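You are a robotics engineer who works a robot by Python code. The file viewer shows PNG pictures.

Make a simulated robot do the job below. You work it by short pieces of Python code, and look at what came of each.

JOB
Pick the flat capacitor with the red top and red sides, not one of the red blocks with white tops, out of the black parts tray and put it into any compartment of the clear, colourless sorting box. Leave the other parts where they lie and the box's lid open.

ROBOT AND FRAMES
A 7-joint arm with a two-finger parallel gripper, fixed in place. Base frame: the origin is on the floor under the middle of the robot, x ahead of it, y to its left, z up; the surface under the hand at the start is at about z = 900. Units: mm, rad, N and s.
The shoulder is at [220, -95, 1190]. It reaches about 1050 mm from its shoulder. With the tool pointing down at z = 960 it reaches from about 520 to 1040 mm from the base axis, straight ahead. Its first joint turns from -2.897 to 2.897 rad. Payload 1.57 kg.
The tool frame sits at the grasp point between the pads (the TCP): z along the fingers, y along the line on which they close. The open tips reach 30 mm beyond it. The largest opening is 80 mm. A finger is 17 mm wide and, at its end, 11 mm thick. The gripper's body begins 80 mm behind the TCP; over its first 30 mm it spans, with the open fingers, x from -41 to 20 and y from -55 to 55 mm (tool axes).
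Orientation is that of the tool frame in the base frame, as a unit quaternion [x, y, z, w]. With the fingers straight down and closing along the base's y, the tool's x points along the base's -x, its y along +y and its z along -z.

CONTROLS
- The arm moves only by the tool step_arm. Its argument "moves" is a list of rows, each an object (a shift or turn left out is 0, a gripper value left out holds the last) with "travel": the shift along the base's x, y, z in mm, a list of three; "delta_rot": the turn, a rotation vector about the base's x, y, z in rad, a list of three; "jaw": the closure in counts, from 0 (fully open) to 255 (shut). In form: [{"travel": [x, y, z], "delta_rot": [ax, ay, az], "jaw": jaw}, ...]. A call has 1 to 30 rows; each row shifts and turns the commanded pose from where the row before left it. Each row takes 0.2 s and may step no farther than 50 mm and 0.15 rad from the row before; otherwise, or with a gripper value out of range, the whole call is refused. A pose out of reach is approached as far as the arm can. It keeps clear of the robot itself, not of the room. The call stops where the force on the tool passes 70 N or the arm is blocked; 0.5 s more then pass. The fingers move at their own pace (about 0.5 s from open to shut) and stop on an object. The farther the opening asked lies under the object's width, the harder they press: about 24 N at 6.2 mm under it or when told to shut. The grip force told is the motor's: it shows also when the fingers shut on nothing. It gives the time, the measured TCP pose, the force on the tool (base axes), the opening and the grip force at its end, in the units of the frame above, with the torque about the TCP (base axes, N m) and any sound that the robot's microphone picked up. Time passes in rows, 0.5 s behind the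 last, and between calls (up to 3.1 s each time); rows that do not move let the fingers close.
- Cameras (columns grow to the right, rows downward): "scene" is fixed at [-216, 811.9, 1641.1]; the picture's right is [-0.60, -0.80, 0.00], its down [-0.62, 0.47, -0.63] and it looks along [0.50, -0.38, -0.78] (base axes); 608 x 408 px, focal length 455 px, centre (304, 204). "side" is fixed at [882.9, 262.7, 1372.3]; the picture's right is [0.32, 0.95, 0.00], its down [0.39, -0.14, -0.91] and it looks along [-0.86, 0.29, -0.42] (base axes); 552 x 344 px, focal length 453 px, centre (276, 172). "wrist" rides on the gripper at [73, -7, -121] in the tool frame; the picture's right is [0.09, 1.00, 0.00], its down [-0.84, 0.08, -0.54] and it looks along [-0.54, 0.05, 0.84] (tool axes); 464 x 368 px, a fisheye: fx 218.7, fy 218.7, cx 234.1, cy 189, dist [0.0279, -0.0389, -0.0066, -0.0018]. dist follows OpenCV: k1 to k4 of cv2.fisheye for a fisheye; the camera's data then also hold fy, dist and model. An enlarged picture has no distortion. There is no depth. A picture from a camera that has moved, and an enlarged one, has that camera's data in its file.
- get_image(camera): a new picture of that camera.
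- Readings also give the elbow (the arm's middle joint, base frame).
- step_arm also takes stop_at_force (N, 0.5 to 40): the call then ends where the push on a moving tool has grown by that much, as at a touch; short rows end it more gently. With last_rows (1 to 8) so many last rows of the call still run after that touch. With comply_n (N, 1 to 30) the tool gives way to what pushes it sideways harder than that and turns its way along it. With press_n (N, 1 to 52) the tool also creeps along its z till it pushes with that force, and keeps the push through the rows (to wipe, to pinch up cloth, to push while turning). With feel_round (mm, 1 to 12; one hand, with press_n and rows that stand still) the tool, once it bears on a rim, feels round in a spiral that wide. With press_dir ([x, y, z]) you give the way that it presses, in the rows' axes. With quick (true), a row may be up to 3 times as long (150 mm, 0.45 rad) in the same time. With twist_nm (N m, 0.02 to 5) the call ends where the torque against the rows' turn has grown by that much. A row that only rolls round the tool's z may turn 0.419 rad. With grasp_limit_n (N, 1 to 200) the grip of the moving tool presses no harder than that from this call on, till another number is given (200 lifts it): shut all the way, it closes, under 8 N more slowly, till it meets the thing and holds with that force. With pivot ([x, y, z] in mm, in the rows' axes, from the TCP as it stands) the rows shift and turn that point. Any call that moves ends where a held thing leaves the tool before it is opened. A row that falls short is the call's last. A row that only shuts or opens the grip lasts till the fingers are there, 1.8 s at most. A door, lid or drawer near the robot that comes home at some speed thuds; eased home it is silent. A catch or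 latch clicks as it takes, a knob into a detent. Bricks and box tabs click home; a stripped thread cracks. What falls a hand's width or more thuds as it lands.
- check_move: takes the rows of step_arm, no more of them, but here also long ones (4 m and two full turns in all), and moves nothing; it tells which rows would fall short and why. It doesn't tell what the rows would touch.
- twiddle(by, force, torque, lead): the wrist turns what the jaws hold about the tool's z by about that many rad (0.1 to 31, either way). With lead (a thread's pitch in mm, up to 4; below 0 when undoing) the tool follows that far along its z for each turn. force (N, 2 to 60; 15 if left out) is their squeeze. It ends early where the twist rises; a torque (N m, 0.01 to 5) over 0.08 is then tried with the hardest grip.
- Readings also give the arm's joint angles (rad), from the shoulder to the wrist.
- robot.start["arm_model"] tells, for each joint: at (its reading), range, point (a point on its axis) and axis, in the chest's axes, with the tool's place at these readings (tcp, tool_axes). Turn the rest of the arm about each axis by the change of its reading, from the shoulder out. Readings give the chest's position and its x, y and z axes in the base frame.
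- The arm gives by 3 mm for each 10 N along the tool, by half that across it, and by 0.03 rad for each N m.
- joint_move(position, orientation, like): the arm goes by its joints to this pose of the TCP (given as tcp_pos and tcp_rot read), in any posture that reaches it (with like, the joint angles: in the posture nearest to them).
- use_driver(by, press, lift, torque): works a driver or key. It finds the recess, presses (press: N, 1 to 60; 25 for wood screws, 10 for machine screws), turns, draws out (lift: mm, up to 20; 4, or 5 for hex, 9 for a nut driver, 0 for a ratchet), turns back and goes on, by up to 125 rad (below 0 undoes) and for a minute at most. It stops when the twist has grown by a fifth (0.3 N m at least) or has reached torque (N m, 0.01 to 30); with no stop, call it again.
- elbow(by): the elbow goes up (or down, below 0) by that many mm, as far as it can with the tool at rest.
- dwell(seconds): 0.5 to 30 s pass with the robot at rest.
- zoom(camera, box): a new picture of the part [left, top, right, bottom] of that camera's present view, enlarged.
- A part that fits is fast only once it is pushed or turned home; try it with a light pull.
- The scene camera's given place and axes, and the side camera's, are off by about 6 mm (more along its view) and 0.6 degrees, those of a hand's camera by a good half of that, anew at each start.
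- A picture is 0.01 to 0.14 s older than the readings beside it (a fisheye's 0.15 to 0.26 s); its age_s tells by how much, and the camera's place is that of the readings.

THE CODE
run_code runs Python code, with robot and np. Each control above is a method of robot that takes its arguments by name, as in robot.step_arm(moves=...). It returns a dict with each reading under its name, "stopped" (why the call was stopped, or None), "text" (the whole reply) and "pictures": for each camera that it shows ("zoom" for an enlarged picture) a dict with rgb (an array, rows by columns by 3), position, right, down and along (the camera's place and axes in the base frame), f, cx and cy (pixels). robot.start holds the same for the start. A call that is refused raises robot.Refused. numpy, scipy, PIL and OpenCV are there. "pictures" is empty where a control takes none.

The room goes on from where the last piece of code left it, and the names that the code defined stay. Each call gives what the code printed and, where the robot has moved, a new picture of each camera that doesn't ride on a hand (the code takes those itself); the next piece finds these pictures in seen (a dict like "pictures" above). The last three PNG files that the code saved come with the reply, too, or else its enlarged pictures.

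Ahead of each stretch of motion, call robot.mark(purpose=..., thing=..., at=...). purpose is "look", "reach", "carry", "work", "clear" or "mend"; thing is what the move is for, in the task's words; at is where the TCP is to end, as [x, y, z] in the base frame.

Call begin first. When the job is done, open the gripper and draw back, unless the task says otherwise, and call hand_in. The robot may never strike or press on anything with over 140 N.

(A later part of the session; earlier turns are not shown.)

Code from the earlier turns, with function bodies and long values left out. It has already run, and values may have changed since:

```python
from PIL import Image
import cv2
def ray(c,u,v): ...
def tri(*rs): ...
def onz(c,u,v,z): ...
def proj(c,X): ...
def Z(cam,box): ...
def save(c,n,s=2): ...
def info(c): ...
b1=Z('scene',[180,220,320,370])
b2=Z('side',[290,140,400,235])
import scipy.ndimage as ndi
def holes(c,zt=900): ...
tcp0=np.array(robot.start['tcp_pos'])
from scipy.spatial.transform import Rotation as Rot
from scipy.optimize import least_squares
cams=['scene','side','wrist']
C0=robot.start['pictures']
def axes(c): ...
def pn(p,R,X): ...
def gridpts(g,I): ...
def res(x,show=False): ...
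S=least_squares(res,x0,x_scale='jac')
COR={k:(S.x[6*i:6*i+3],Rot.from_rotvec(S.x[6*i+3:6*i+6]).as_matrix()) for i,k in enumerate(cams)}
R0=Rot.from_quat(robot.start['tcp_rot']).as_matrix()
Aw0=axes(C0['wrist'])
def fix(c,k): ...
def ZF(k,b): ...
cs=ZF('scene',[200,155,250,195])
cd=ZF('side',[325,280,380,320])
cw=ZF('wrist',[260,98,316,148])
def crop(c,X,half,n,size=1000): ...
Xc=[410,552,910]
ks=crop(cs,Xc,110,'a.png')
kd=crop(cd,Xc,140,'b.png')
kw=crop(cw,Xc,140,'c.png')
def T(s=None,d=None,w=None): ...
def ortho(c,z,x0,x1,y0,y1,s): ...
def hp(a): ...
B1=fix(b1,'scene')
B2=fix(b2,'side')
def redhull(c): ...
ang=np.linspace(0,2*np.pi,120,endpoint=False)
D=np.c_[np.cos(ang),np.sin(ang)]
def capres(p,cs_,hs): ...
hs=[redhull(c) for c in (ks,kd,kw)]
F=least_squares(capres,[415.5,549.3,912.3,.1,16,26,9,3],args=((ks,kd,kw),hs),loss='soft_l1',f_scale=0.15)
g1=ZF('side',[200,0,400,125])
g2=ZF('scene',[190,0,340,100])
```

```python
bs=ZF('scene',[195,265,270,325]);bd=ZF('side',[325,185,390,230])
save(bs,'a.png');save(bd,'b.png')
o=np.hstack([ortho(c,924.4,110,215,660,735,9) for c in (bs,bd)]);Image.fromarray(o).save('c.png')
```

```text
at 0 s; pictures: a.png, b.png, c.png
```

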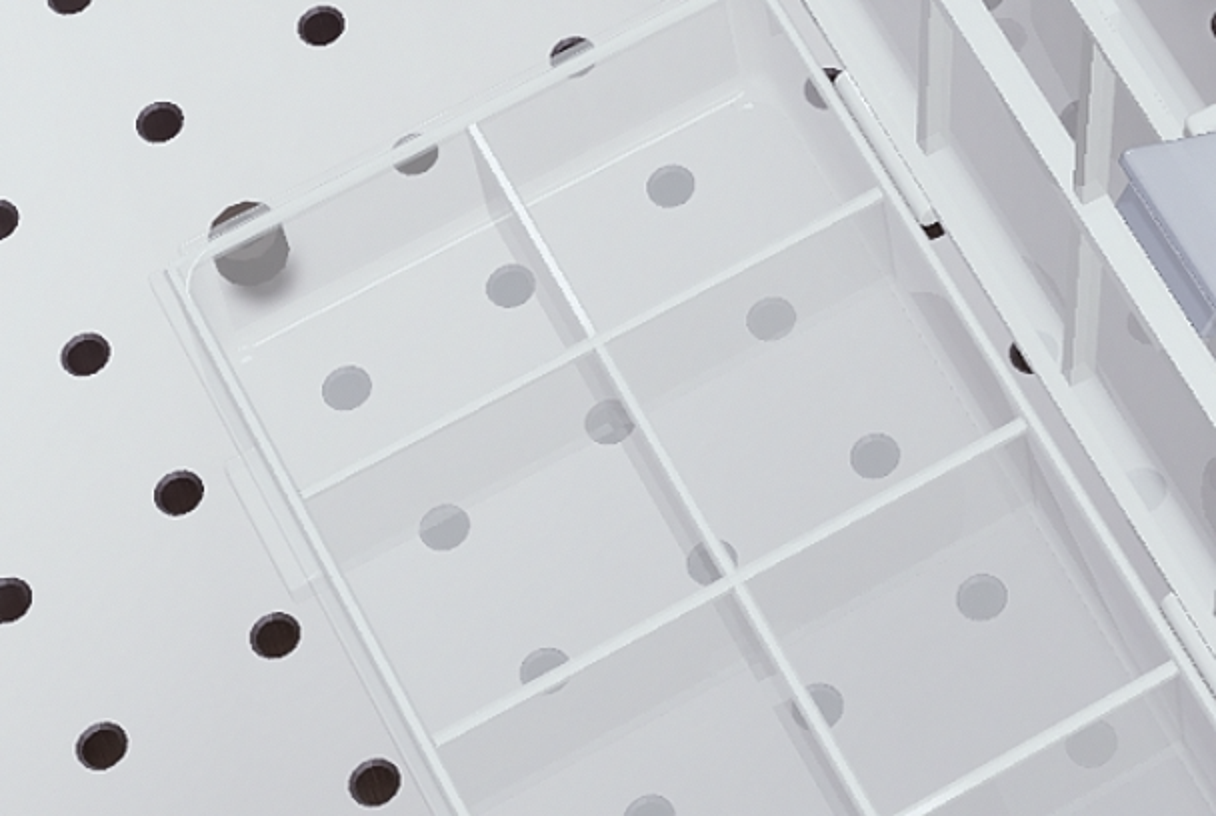

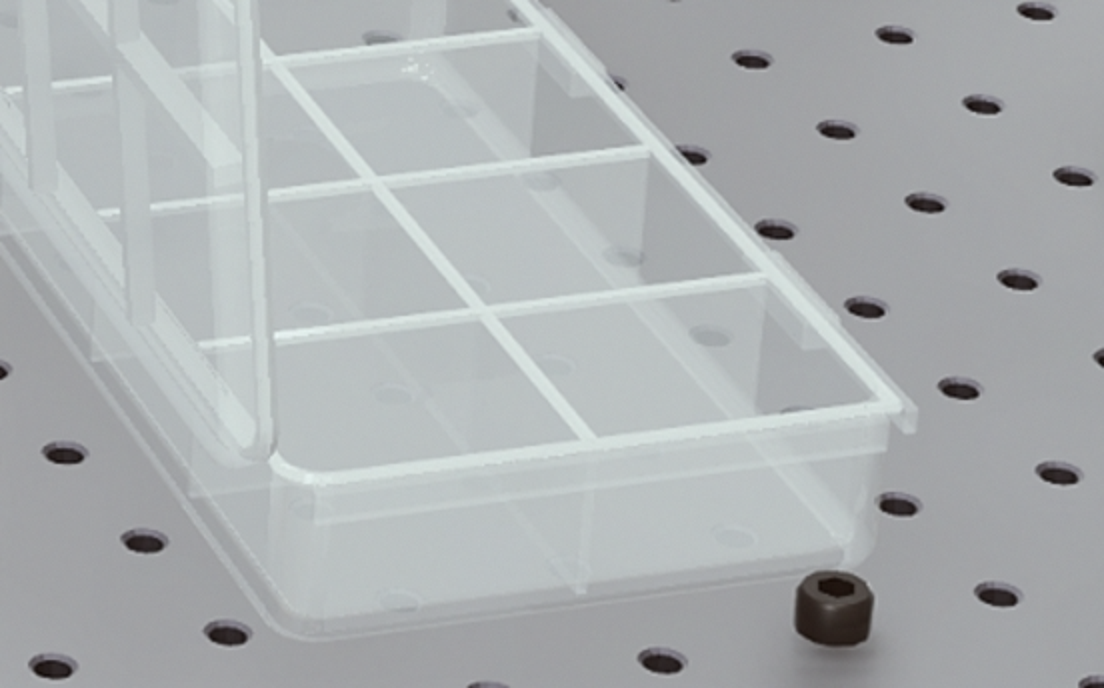

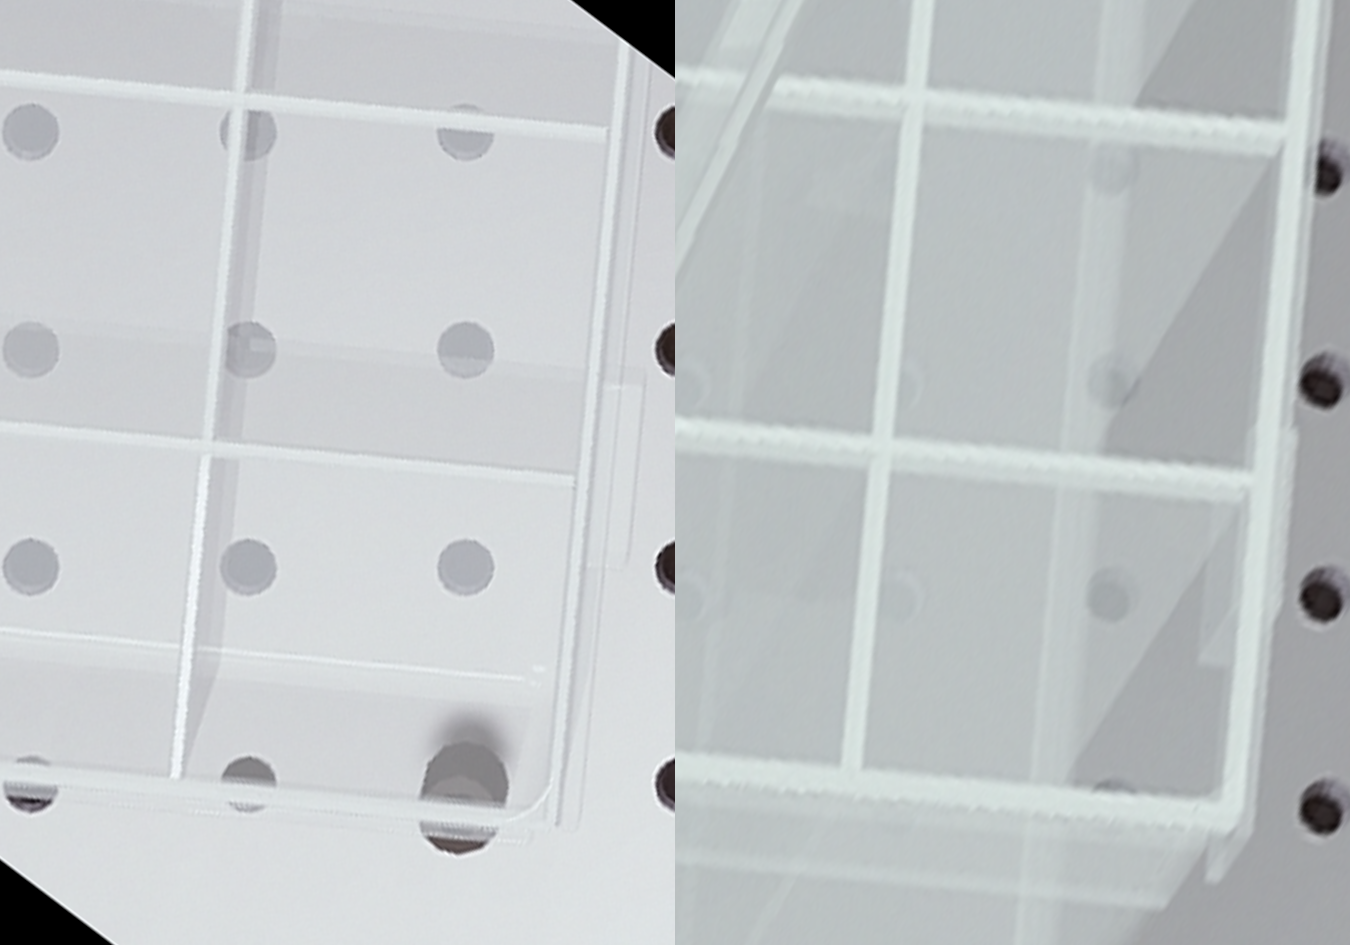

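```python
def ease(n):
    t=np.linspace(0,1,n+1);return t*t*(3-2*t)
def bez(P,s):
    P=[np.array(p,float) for p in P]
    while len(P)>1: P=[a*(1-s)+b*s for a,b in zip(P[:-1],P[1:])]
    return P[0]
def mkrows(pts,yaws,jaws=None):
    R=[]
    for i in range(1,len(pts)):
        r={'travel':[float(v) for v in pts[i]-pts[i-1]],'delta_rot':[0,0,float(yaws[i]-yaws[i-1])]}
        if jaws is not None: r['jaw']=int(round(jaws[i]))
        R.append(r)
    return R
def state(r):
    R=Rot.from_quat(r['tcp_rot']).as_matrix();p=np.array(r['tcp_pos'])
    print('stopped',r['stopped'],'tcp',p,'tip',(p+30*R[:,2]).round(2),'rotvec from start',Rot.from_matrix(R@R0.T).as_rotvec().round(4),'F',r['contact_force'],'open',r['opening'],'grip',r['grip_force'])
    return p,R
hover=np.array([415.5,549.4,960.])
s=ease(18);pts=[bez([tcp0,[410,536,1130],[415.5,549.4,1040],hover],t) for t in s]
yw=np.r_[ease(16),1,1]*(-1.472)
rows=mkrows(pts,yw,[188]*19)
print(robot.check_move(moves=rows)['text'])
robot.mark(purpose='reach',thing='flat red capacitor',at=[415.5,549.4,935.])
r=robot.step_arm(moves=rows);print(r['text']);p1,R1=state(r)
w1=fix(robot.get_image(camera='wrist')['pictures']['wrist'],'wrist')
def around(k,X,hw,hh=None,c=None):
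    c=c or fix(C0[k],k);u,v=proj(c,X);hh=hh or hw
    return ZF(k,[int(u-hw),int(v-hh),int(u+hw),int(v+hh)])
hw1=around('wrist',[415.5,549.4,918],35,c=w1);save(hw1,'a.png')
hd1=around('side',[415.5,549.4,925],46,29);save(hd1,'b.png')
hs1=around('scene',[415.5,549.4,925],42,28);save(hs1,'c.png')
```

```text
every row is in reach
time_s: 4.7
tcp_pos: [415.3, 549.4, 963.0]
tcp_rot: [0.672, 0.74, -0.002, 0.002]
contact_force: [0.0, 0.2, 0.5]
torque: [-0.02, 0.04, -0.04]
opening: 21.7
grip_force: 0.0
joint angles: [-1.47, 0.929, -0.312, 1.431, 0.075, 0.977, 2.264]
elbow: [271.4, 272.6, 1418.6]
joints allow a turn about the tool's z of: [2.094, -5.934]
chest position: [220.6, 1.3, 1190.0]
chest axes: [[1.0, 0.0, -0.0007], [0.0, 1.0, -0.0009], [0.0007, 0.0009, 1.0]]
stopped None tcp [415.3 549.4 963. ] tip [415.31 549.23 933.  ] rotvec from start [-0.0044 -0.0044 -1.4745] F [0.0, 0.2, 0.5] open 21.7 grip 0.0
at 5 s; pictures: scene, side, a.png, b.png, c.png
```

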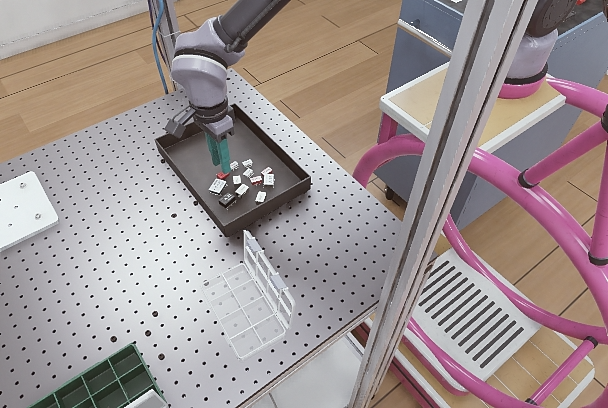

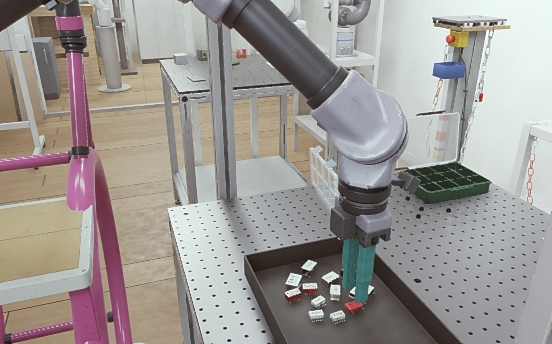

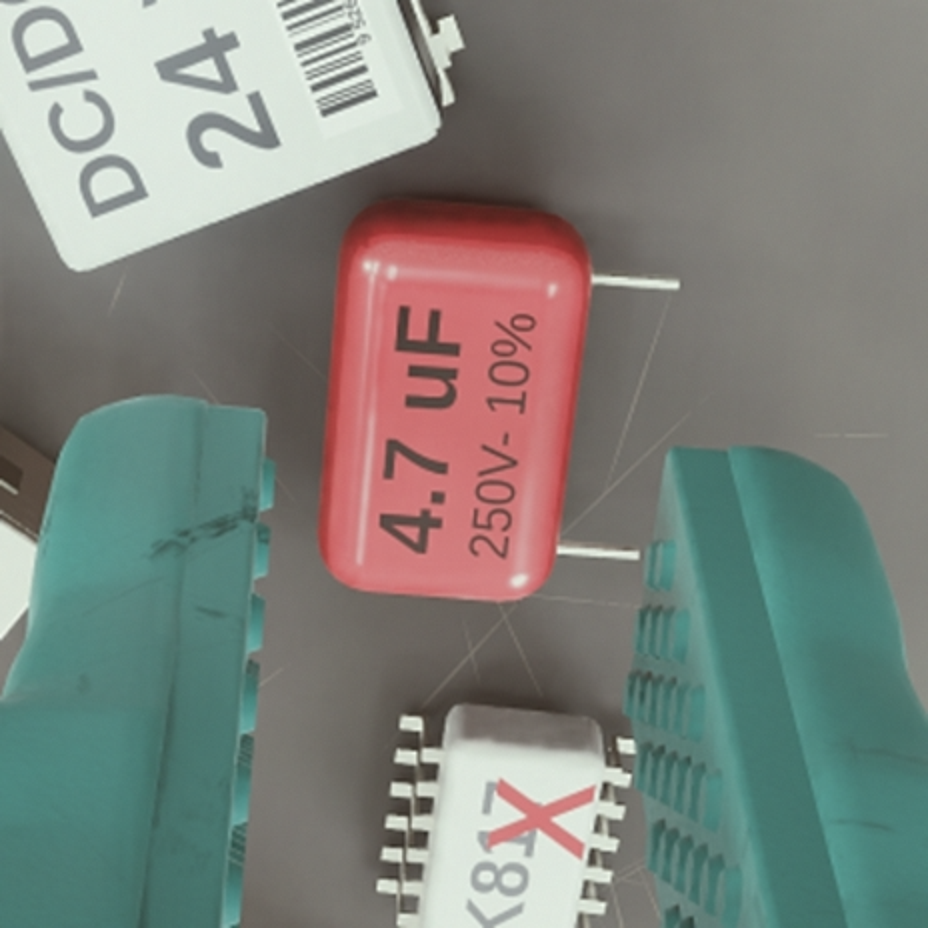

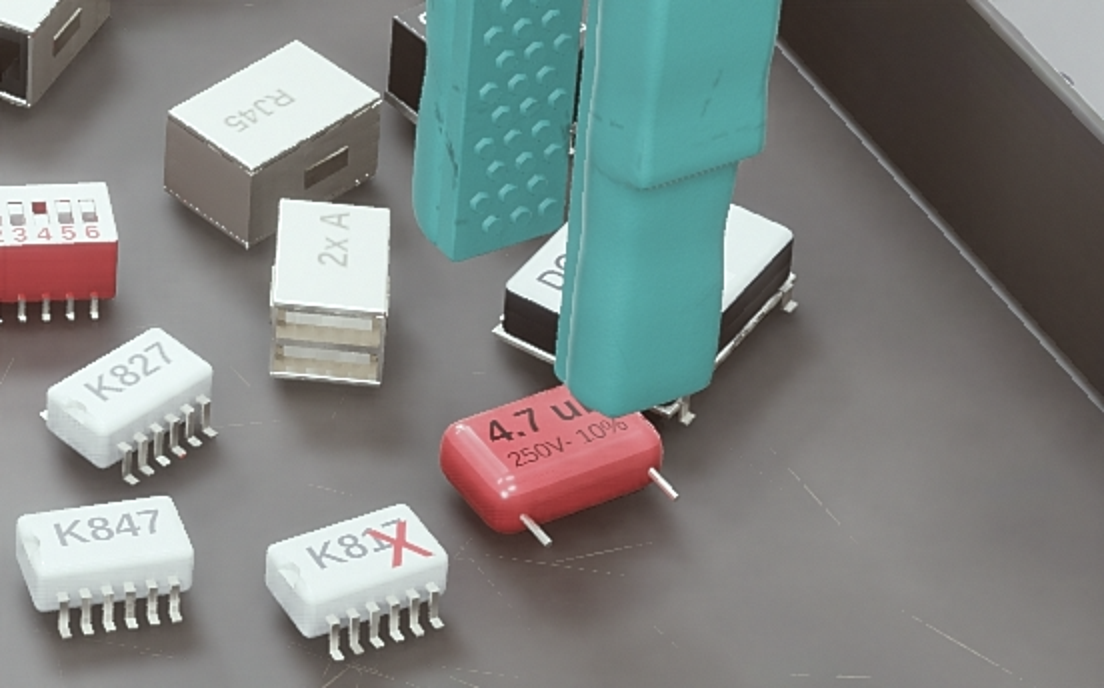

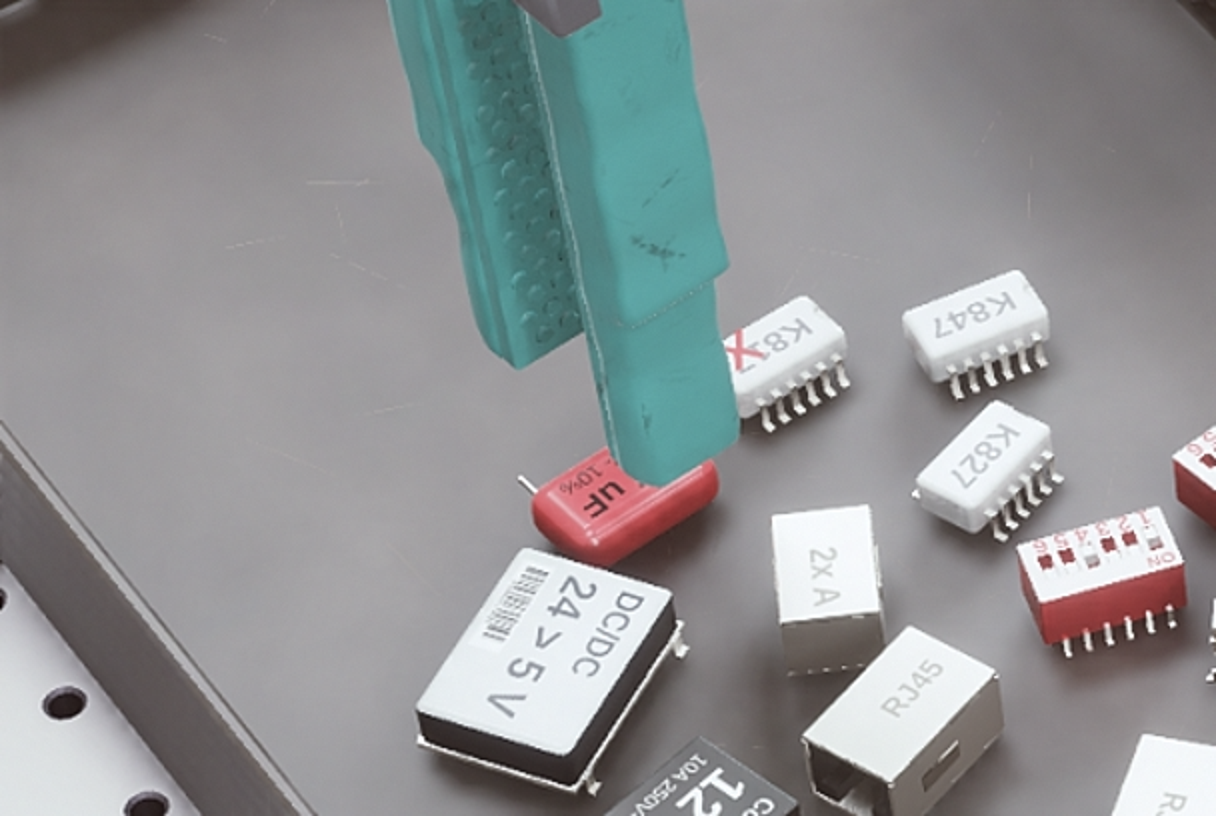

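```python
h=lambda p:(p[0]/2,p[1]/2)
yc=0.099;n_=np.array([np.cos(yc),np.sin(yc),0]);t_=np.array([-n_[1],n_[0],0]);cc=np.array([415.5,549.4,0])
uv=lambda X:np.array([(X-cc)@n_,(X-cc)@t_,X[2]]).round(2)
info(hw1)
print('wrist: leads',[uv(onz(hw1,*h(p),908.1)) for p in ((679,285),(592,279),(638,554),(558,548))])
print('lead tri',uv(tri(ray(hw1,*h((679,285))),ray(hd1,*h((676,497))),ray(hs1,*h((519,477))))[0]),tri(ray(hw1,*h((679,285))),ray(hd1,*h((676,497))),ray(hs1,*h((519,477))))[1])
print('dot',uv(onz(hw1,*h((436,496)),912.3)),uv(np.array([415.3,544.7,912.3])))
for z in (933.2,932,931,930):
    print(z,'wrist',[uv(onz(hw1,*h(p),z))[:2] for p in ((264,409),(668,447))],'side',[uv(onz(hd1,*h(p),z))[:2] for p in ((456,261),(556,377))],'scene',[uv(onz(hs1,*h(p),z))[:2] for p in ((520,369),(611,457))])
print(tri(ray(hw1,*h((668,447))),ray(hs1,*h((520,369)))))
print('cap sides',[uv(onz(hw1,*h(p),908)) for p in ((330,380),(580,400))])
for z in np.arange(901,906,0.5):
    a=hp(ortho(hd1,z,420,440,534,539,10));b=hp(ortho(hw1,z,420,440,534,539,10))
o=np.hstack([ortho(c,903.5,410,450,525,575,12) for c in (hw1,hd1)]);o=np.clip((o.astype(float)-80)*3,0,255).astype(np.uint8);Image.fromarray(o).save('a.png')
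print(robot.get_image(camera='wrist')['text'])
```

```text
{'position': array([ 396.32134653,  621.34301031, 1078.85105257]), 'right': array([0.98222907, 0.18768218, 0.00120273]), 'down': array([ 0.15633607, -0.82169236,  0.54806997]), 'along': array([ 0.10385124, -0.53814223, -0.83643162]), 'f': 1391.8, 'cx': 192.0, 'cy': 451.0, 'age_s': 0.226} (464, 464, 3)
wrist: leads [array([ 12.85,  10.8 , 908.1 ]), array([  7.24,  10.7 , 908.1 ]), array([ 12.89,  -8.31, 908.1 ]), array([  7.43,  -8.34, 908.1 ])]
lead tri [ 13.06  10.06 907.9 ] [0.7, 0.2, 0.6]
dot [ -1.45  -3.32 912.3 ] [-6.600e-01 -4.660e+00  9.123e+02]
933.2 wrist [array([-12.9 ,  10.75]), array([ 9.99, 10.49])] side [array([-11.17,  -8.83]), array([12.43, -9.76])] scene [array([9.55, 7.71]), array([-13.52,   8.36])]
932 wrist [array([-12.91,  10.24]), array([10.17,  9.97])] side [array([-12.39,  -7.95]), array([11.26, -8.88])] scene [array([10.59,  7.16]), array([-12.52,   7.81])]
931 wrist [array([-12.92,   9.81]), array([10.32,  9.54])] side [array([-13.42,  -7.21]), array([10.3 , -8.14])] scene [array([11.46,  6.71]), array([-11.68,   7.36])]
930 wrist [array([-12.92,   9.38]), array([10.47,  9.11])] side [array([-14.44,  -6.47]), array([ 9.33, -7.41])] scene [array([12.33,  6.26]), array([-10.85,   6.91])]
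(array([424.8, 558.9, 932. ]), [1.3, 1.3])
cap sides [array([ -8.9 ,   2.31, 908.  ]), array([  7.55,   2.38, 908.  ])]
taken
at 5 s; pictures: a.png
```

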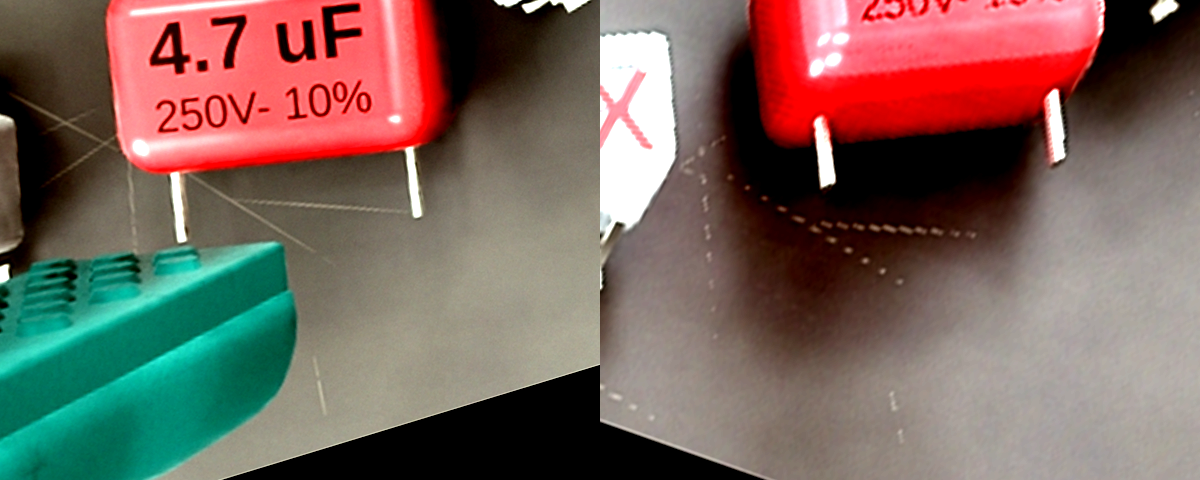

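```python
camT=R0.T@(fix(C0['wrist'],'wrist')['position']-tcp0)
def fw(c,p,R):
    c=dict(c);c['position']=p+R@camT;return c
d=1.2*n_
rows=[{'travel':[d[0]*.6,d[1]*.6,-4]},{'travel':[d[0]*.4,d[1]*.4,-5]},{'travel':[0,0,-5]},{'travel':[0,0,-4.5]},{'travel':[0,0,-3.5]},{'travel':[0,0,-2.6]},{'travel':[0,0,-2]},{'travel':[0,0,-1.1]}]
r=robot.step_arm(moves=rows,stop_at_force=4);p2,R2=state(r)
w2=fw(fix(robot.get_image(camera='wrist')['pictures']['wrist'],'wrist'),p2,R2)
hw2=fw(around('wrist',[415.5,549.4,908],42,c=w2),p2,R2);save(hw2,'a.png')
hd2=around('side',[415.5,549.4,915],46,29);save(hd2,'b.png')
hs2=around('scene',[415.5,549.4,915],42,28);save(hs2,'c.png')
```

```text
stopped stopped in row 7: the force on the tool changed by as much as was asked; the commanded pose now lies on the row's line, as far along as the tool got tcp [416.4 549.3 937.8] tip [416.41 549.13 907.8 ] rotvec from start [-0.0044 -0.0044 -1.4745] F [-0.3, -0.6, 0.6] open 21.7 grip 0.1
at 7 s; pictures: scene, side, a.png, b.png, c.png
```

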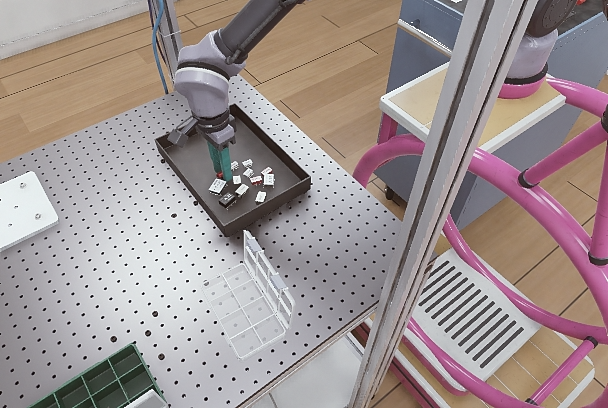

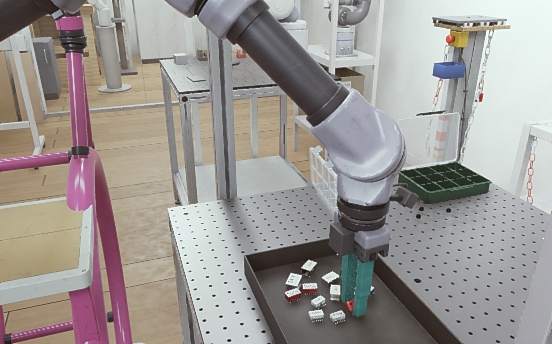

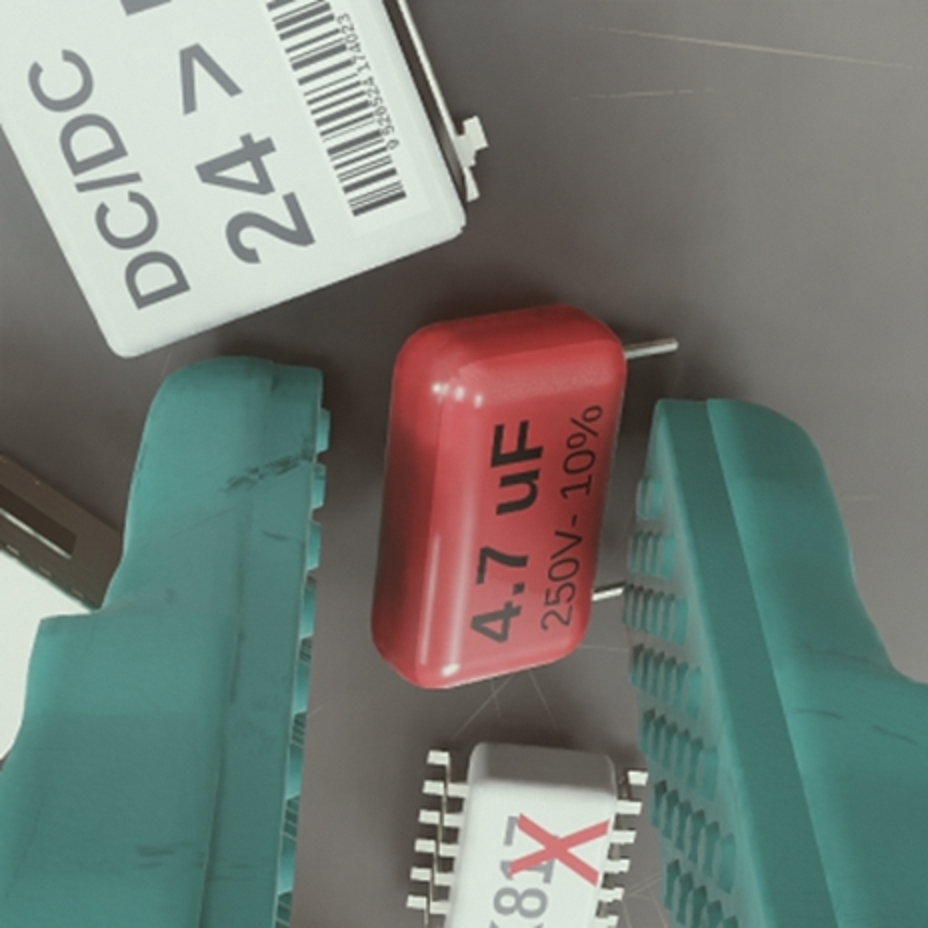

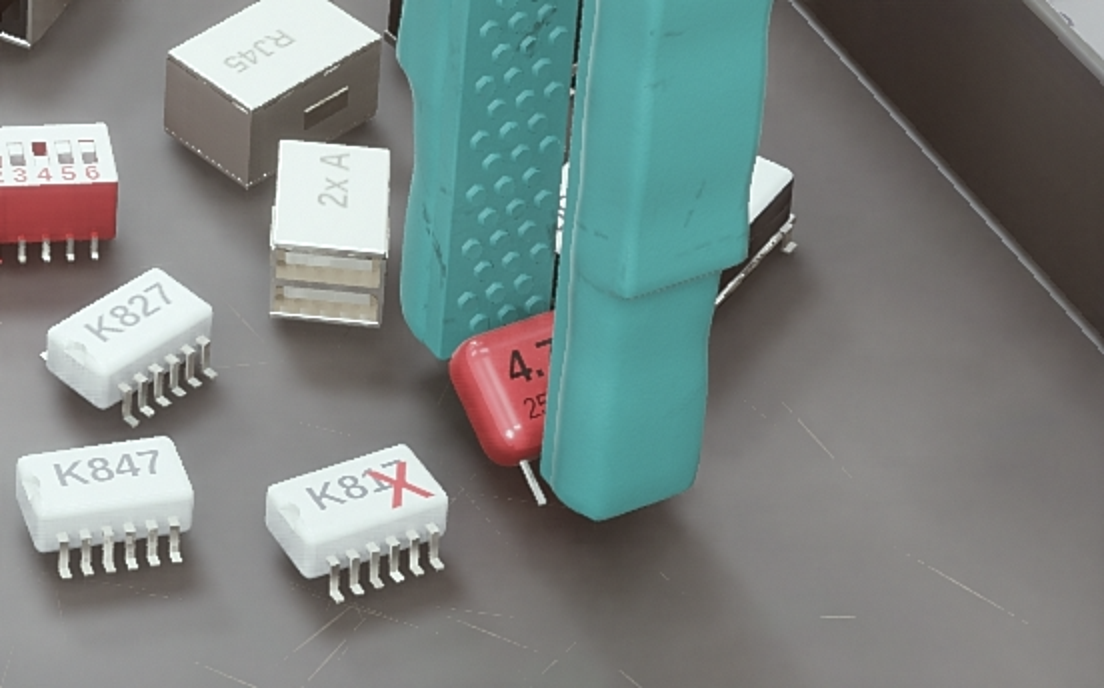

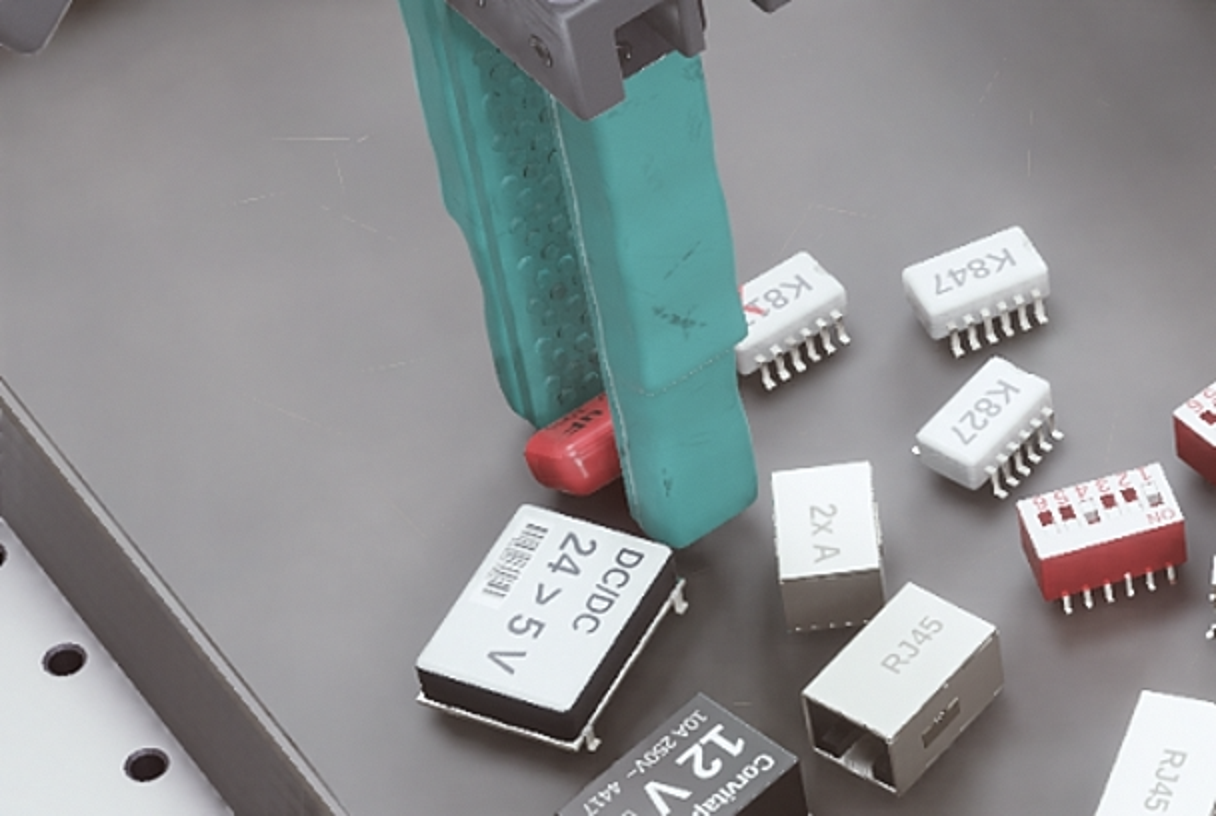

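```python
d=2.8*n_
robot.mark(purpose='mend',thing='flat red capacitor',at=[float(v) for v in p2+d])
r=robot.step_arm(moves=[{'jaw':170},{'travel':[d[0]/2,d[1]/2,0]},{'travel':[d[0]/2,d[1]/2,0]},{}]);p2,R2=state(r)
def look3(X,p,R,hw=42):
    w_=fw(fix(robot.get_image(camera='wrist')['pictures']['wrist'],'wrist'),p,R)
    a=fw(around('wrist',X,hw,c=w_),p,R);save(a,'a.png')
    b=around('side',X,46,29);save(b,'b.png')
    c=around('scene',X,42,28);save(c,'c.png');return a,b,c
hw3,hd3,hs3=look3([417,549.4,912],p2,R2)
```

```text
stopped None tcp [419.9 549.2 937.6] tip [419.95 548.99 907.6 ] rotvec from start [-0.0044 -0.0066 -1.476 ] F [0.5, 1.1, 0.2] open 26.4 grip 0.1
at 8 s; pictures: scene, side, a.png, b.png, c.png
```

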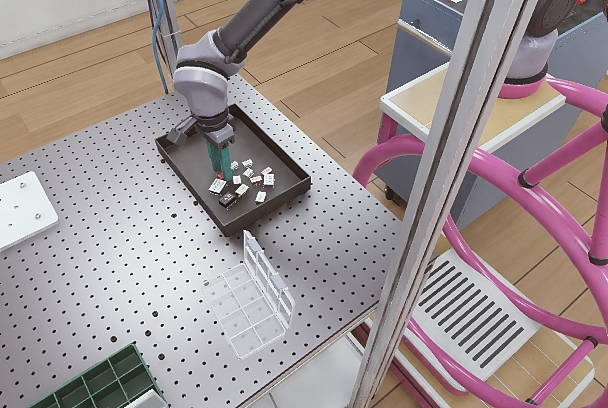

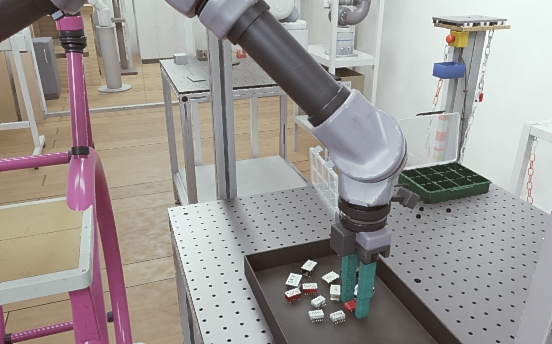

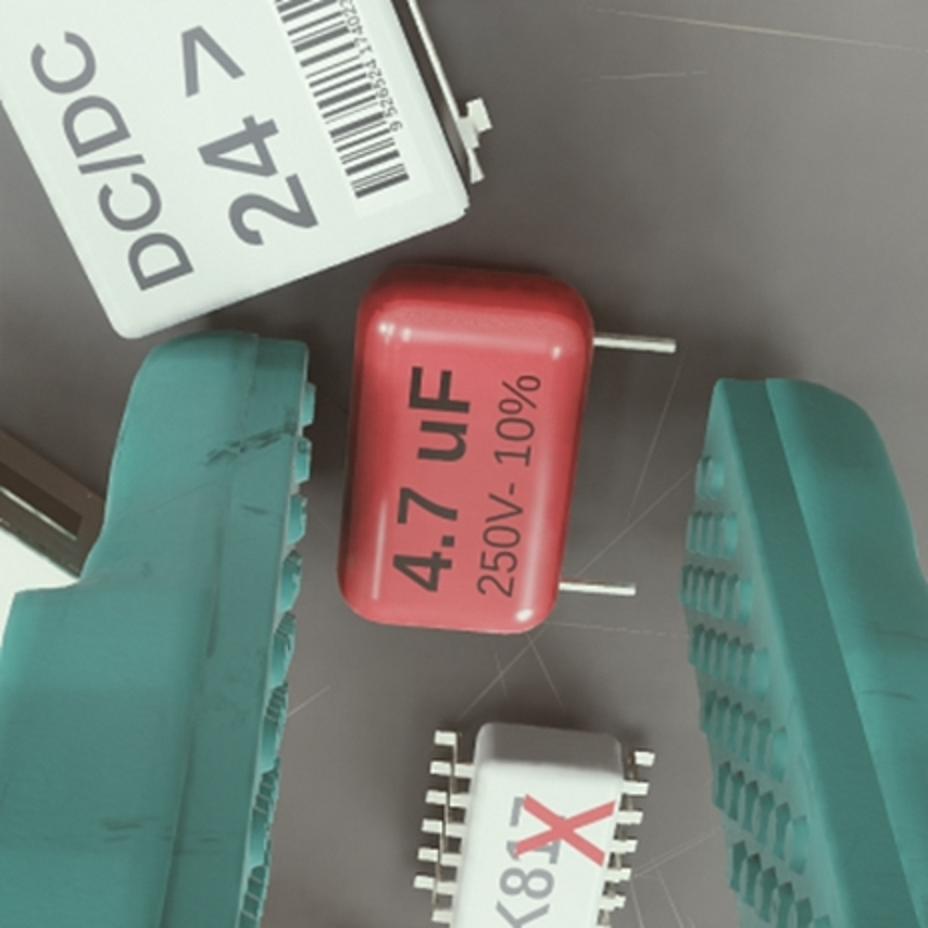

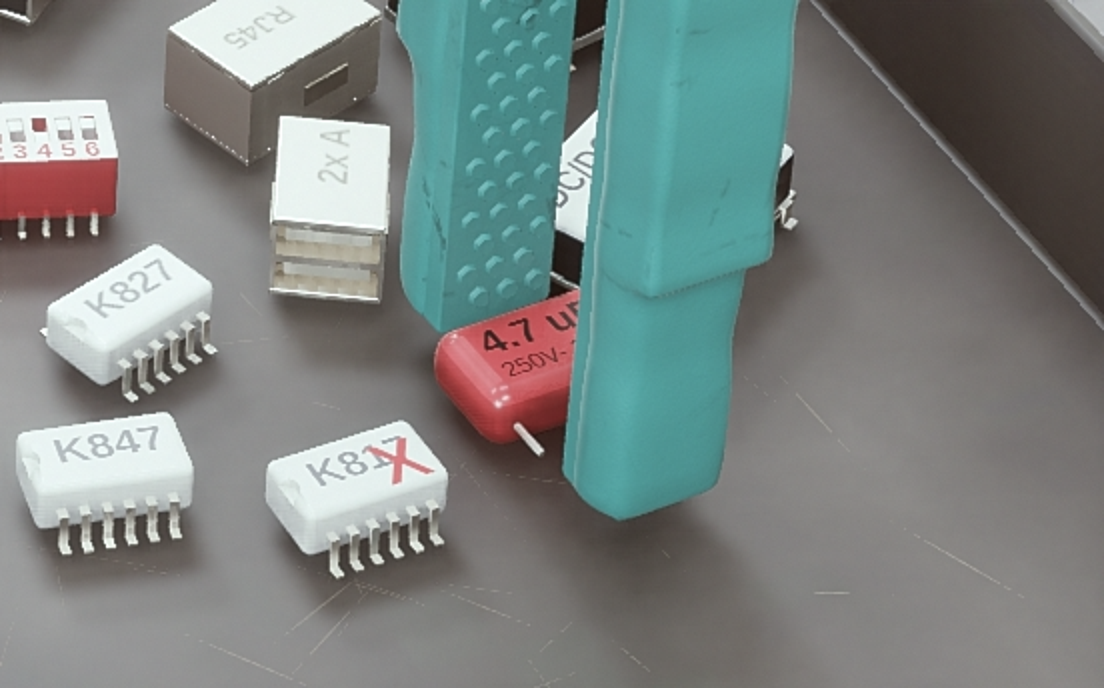

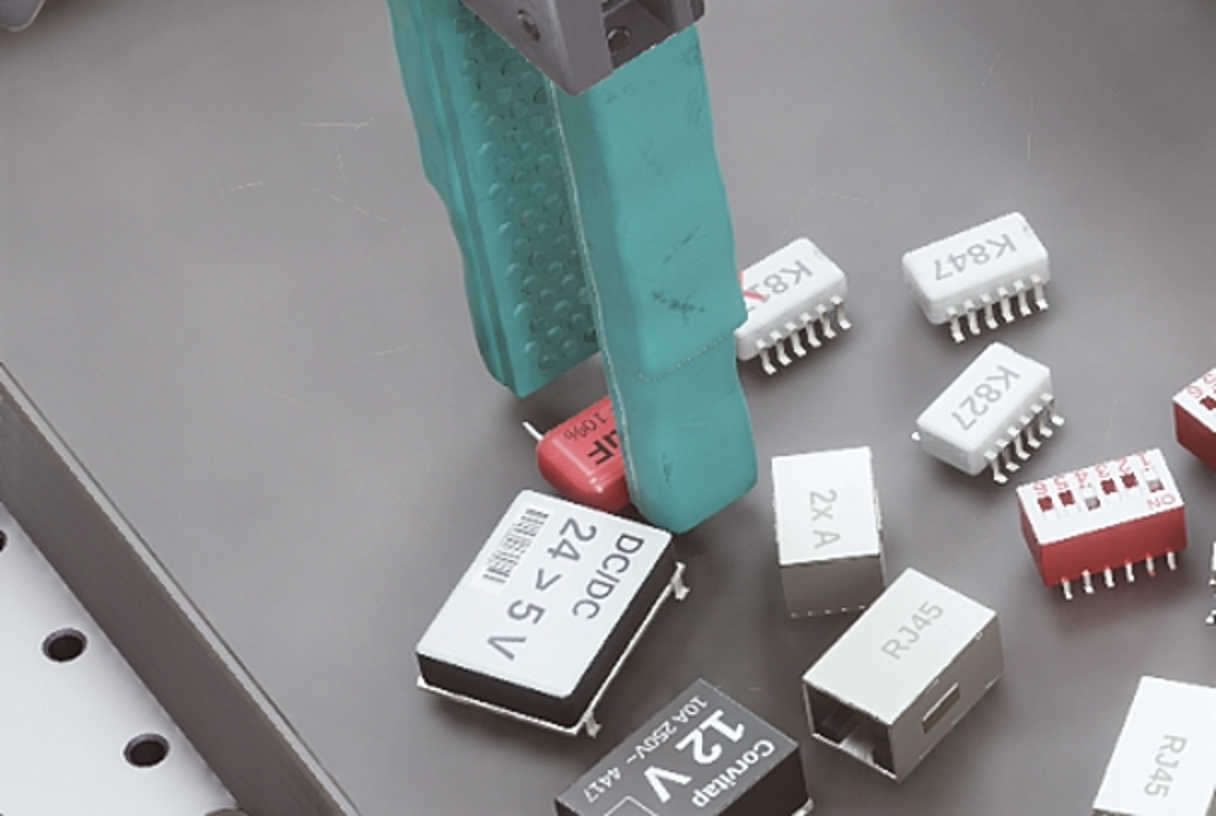

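```python
print('leads wrist',[uv(onz(hw3,*h(p),908.6)) for p in ((676,346),(595,339),(635,590),(560,585))])
print('fingers wrist',[uv(onz(hw3,*h(p),907.8)) for p in ((307,343),(716,379))])
print('DC corners',uv(onz(hw3,*h((468,213)),913.8)),uv(np.array([411,568.6,913.3])))
print('side lead1',[uv(onz(hd3,*h(p),908.1)) for p in ((541,453),(516,425))],'scene lead2',uv(onz(hs3,*h((524,423)),908.1)))
for z in (907.6,907,906.5,906):
    print(z,'side',[uv(onz(hd3,*h(p),z))[:2] for p in ((441,333),(563,474))],'scene',[uv(onz(hs3,*h(p),z))[:2] for p in ((521,399),(632,503))])
print('tilted: lead1 tip',tri(ray(hw2,*h((640,587))),ray(hd2,*h((543,503)))),'lead1 root',uv(tri(ray(hw2,*h((592,596))),ray(hd2,*h((523,460))))[0]))
print([uv(onz(hw2,*h(p),z)) for p,z in (((677,345),904),((625,353),906),((594,595),906),((657,399),908))])
print([uv(onz(hd2,*h(p),z)) for p,z in (((543,503),903.4),((541,472),906.7))])
a=ZF('side',[340,295,376,323]);save(a,'a.png')
b=ZF('scene',[205,160,241,186]);save(b,'b.png')
```

```text
leads wrist [array([ 14.73,   9.98, 908.6 ]), array([  9.24,   9.99, 908.6 ]), array([ 14.49,  -8.87, 908.6 ]), array([  9.09,  -8.95, 908.6 ])]
fingers wrist [array([-10.01,   7.64, 907.8 ]), array([ 17.9 ,   7.49, 907.8 ])]
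DC corners [-2.900e-01  1.986e+01  9.138e+02] [ -2.58  19.55 913.3 ]
side lead1 [array([ 12.06,  -9.63, 908.1 ]), array([  6.52,  -9.63, 908.1 ])] scene lead2 [ 12.3    9.45 908.1 ]
907.6 side [array([-12.32,  -8.46]), array([15.88, -8.91])] scene [array([16.98,  6.68]), array([-11.06,   6.96])]
907 side [array([-12.9 ,  -8.04]), array([15.33, -8.5 ])] scene [array([17.49,  6.42]), array([-10.58,   6.7 ])]
906.5 side [array([-13.39,  -7.69]), array([14.88, -8.15])] scene [array([17.91,  6.2 ]), array([-10.17,   6.48])]
906 side [array([-13.87,  -7.34]), array([14.43, -7.8 ])] scene [array([18.33,  5.98]), array([-9.77,  6.26])]
tilted: lead1 tip (array([429.9, 541.4, 904.7]), [0.5, 0.5]) lead1 root [  9.33  -9.27 907.8 ]
[array([ 13.85,   9.73, 904.  ]), array([ 10.07,   9.65, 906.  ]), array([ 10.43,  -9.3 , 906.  ]), array([ 12.45,   7.34, 908.  ])]
[array([ 11.79,  -8.77, 903.4 ]), array([ 10.05,  -8.17, 906.7 ])]
at 8 s; pictures: a.png, b.png
```

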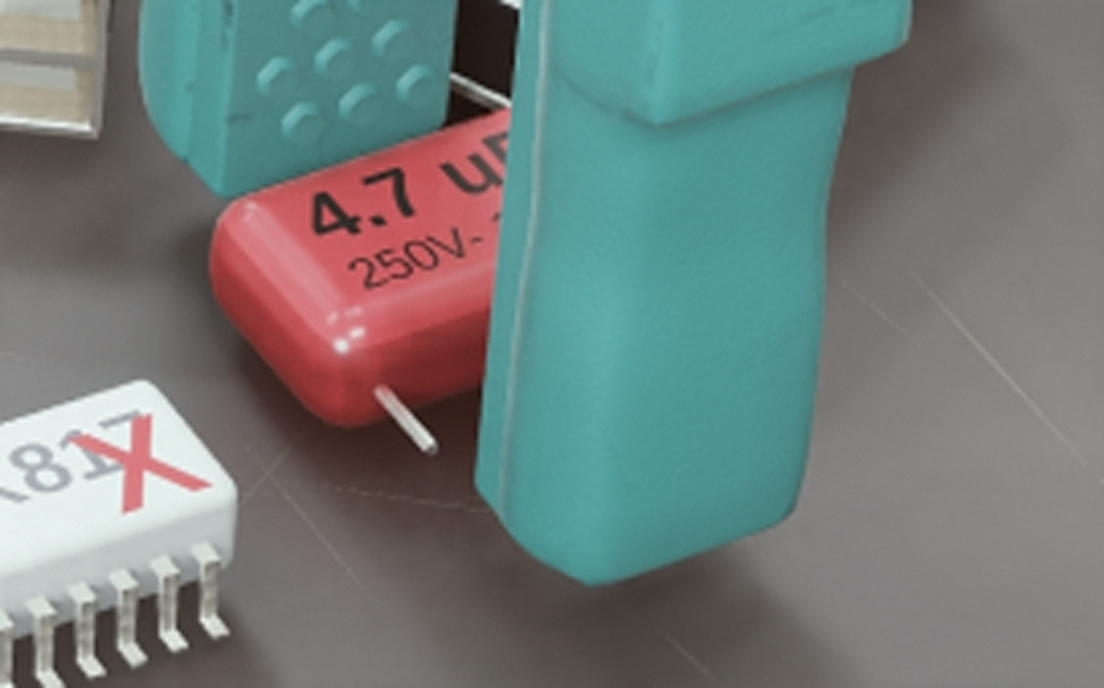

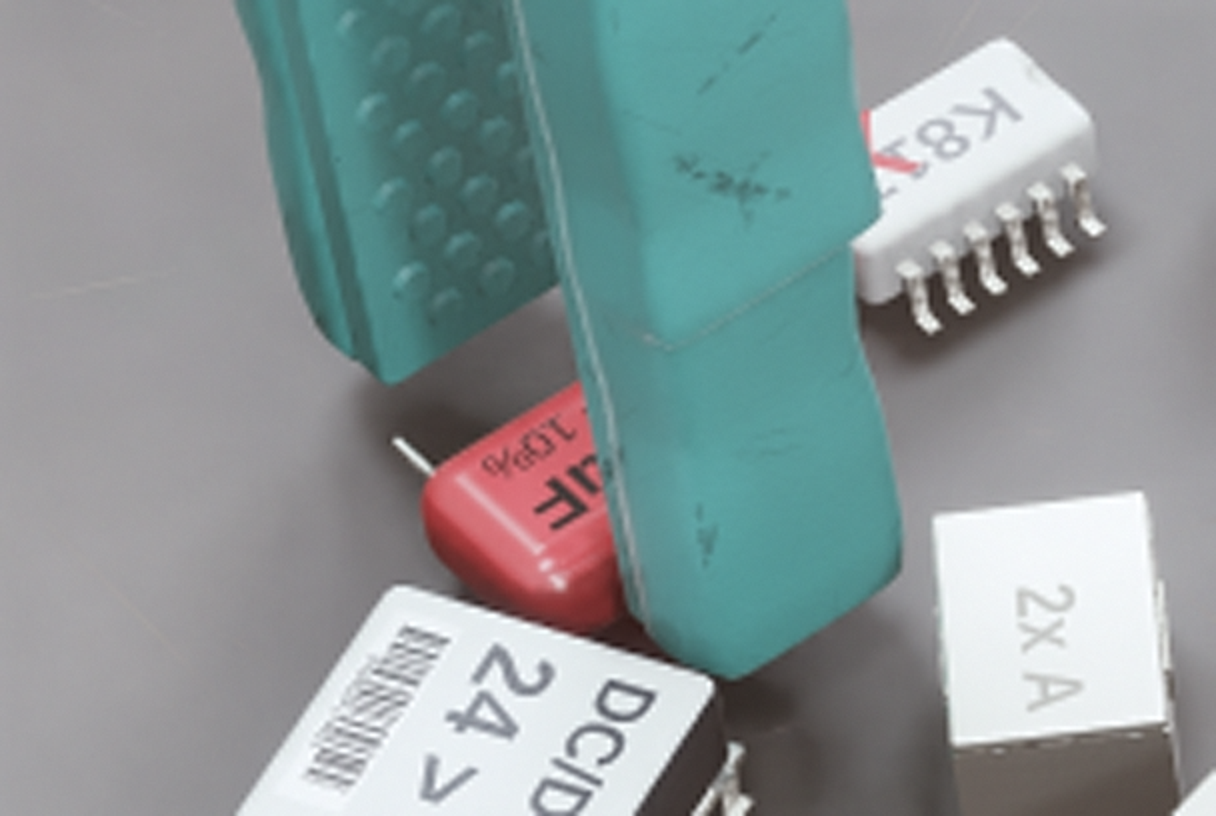

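```python
for z in (909,908.5,908,907.5,907,906.5):
    print(z,'side',[uv(onz(hd2,*h(p),z))[:2] for p in ((444,359),(541,472))],'scene',[uv(onz(hs2,*h(p),z))[:2] for p in ((631,518),)])
a=crop(hd2,[421,543,908],70,'a.png');b=crop(hs2,[415,556,908],70,'b.png');c=crop(hw2,[421,549,908],120,'c.png');ta,tb,tc=a,b,c
```

```text
909 side [array([-10.45,  -9.31]), array([12.16, -9.77])] scene [array([-12.19,   7.75])]
908.5 side [array([-10.94,  -8.96]), array([11.71, -9.42])] scene [array([-11.78,   7.53])]
908 side [array([-11.42,  -8.62]), array([11.25, -9.07])] scene [array([-11.38,   7.31])]
907.5 side [array([-11.9 ,  -8.27]), array([10.79, -8.73])] scene [array([-10.98,   7.09])]
907 side [array([-12.39,  -7.92]), array([10.33, -8.38])] scene [array([-10.57,   6.88])]
906.5 side [array([-12.87,  -7.57]), array([ 9.87, -8.03])] scene [array([-10.17,   6.66])]
at 8 s; pictures: a.png, b.png, c.png
```

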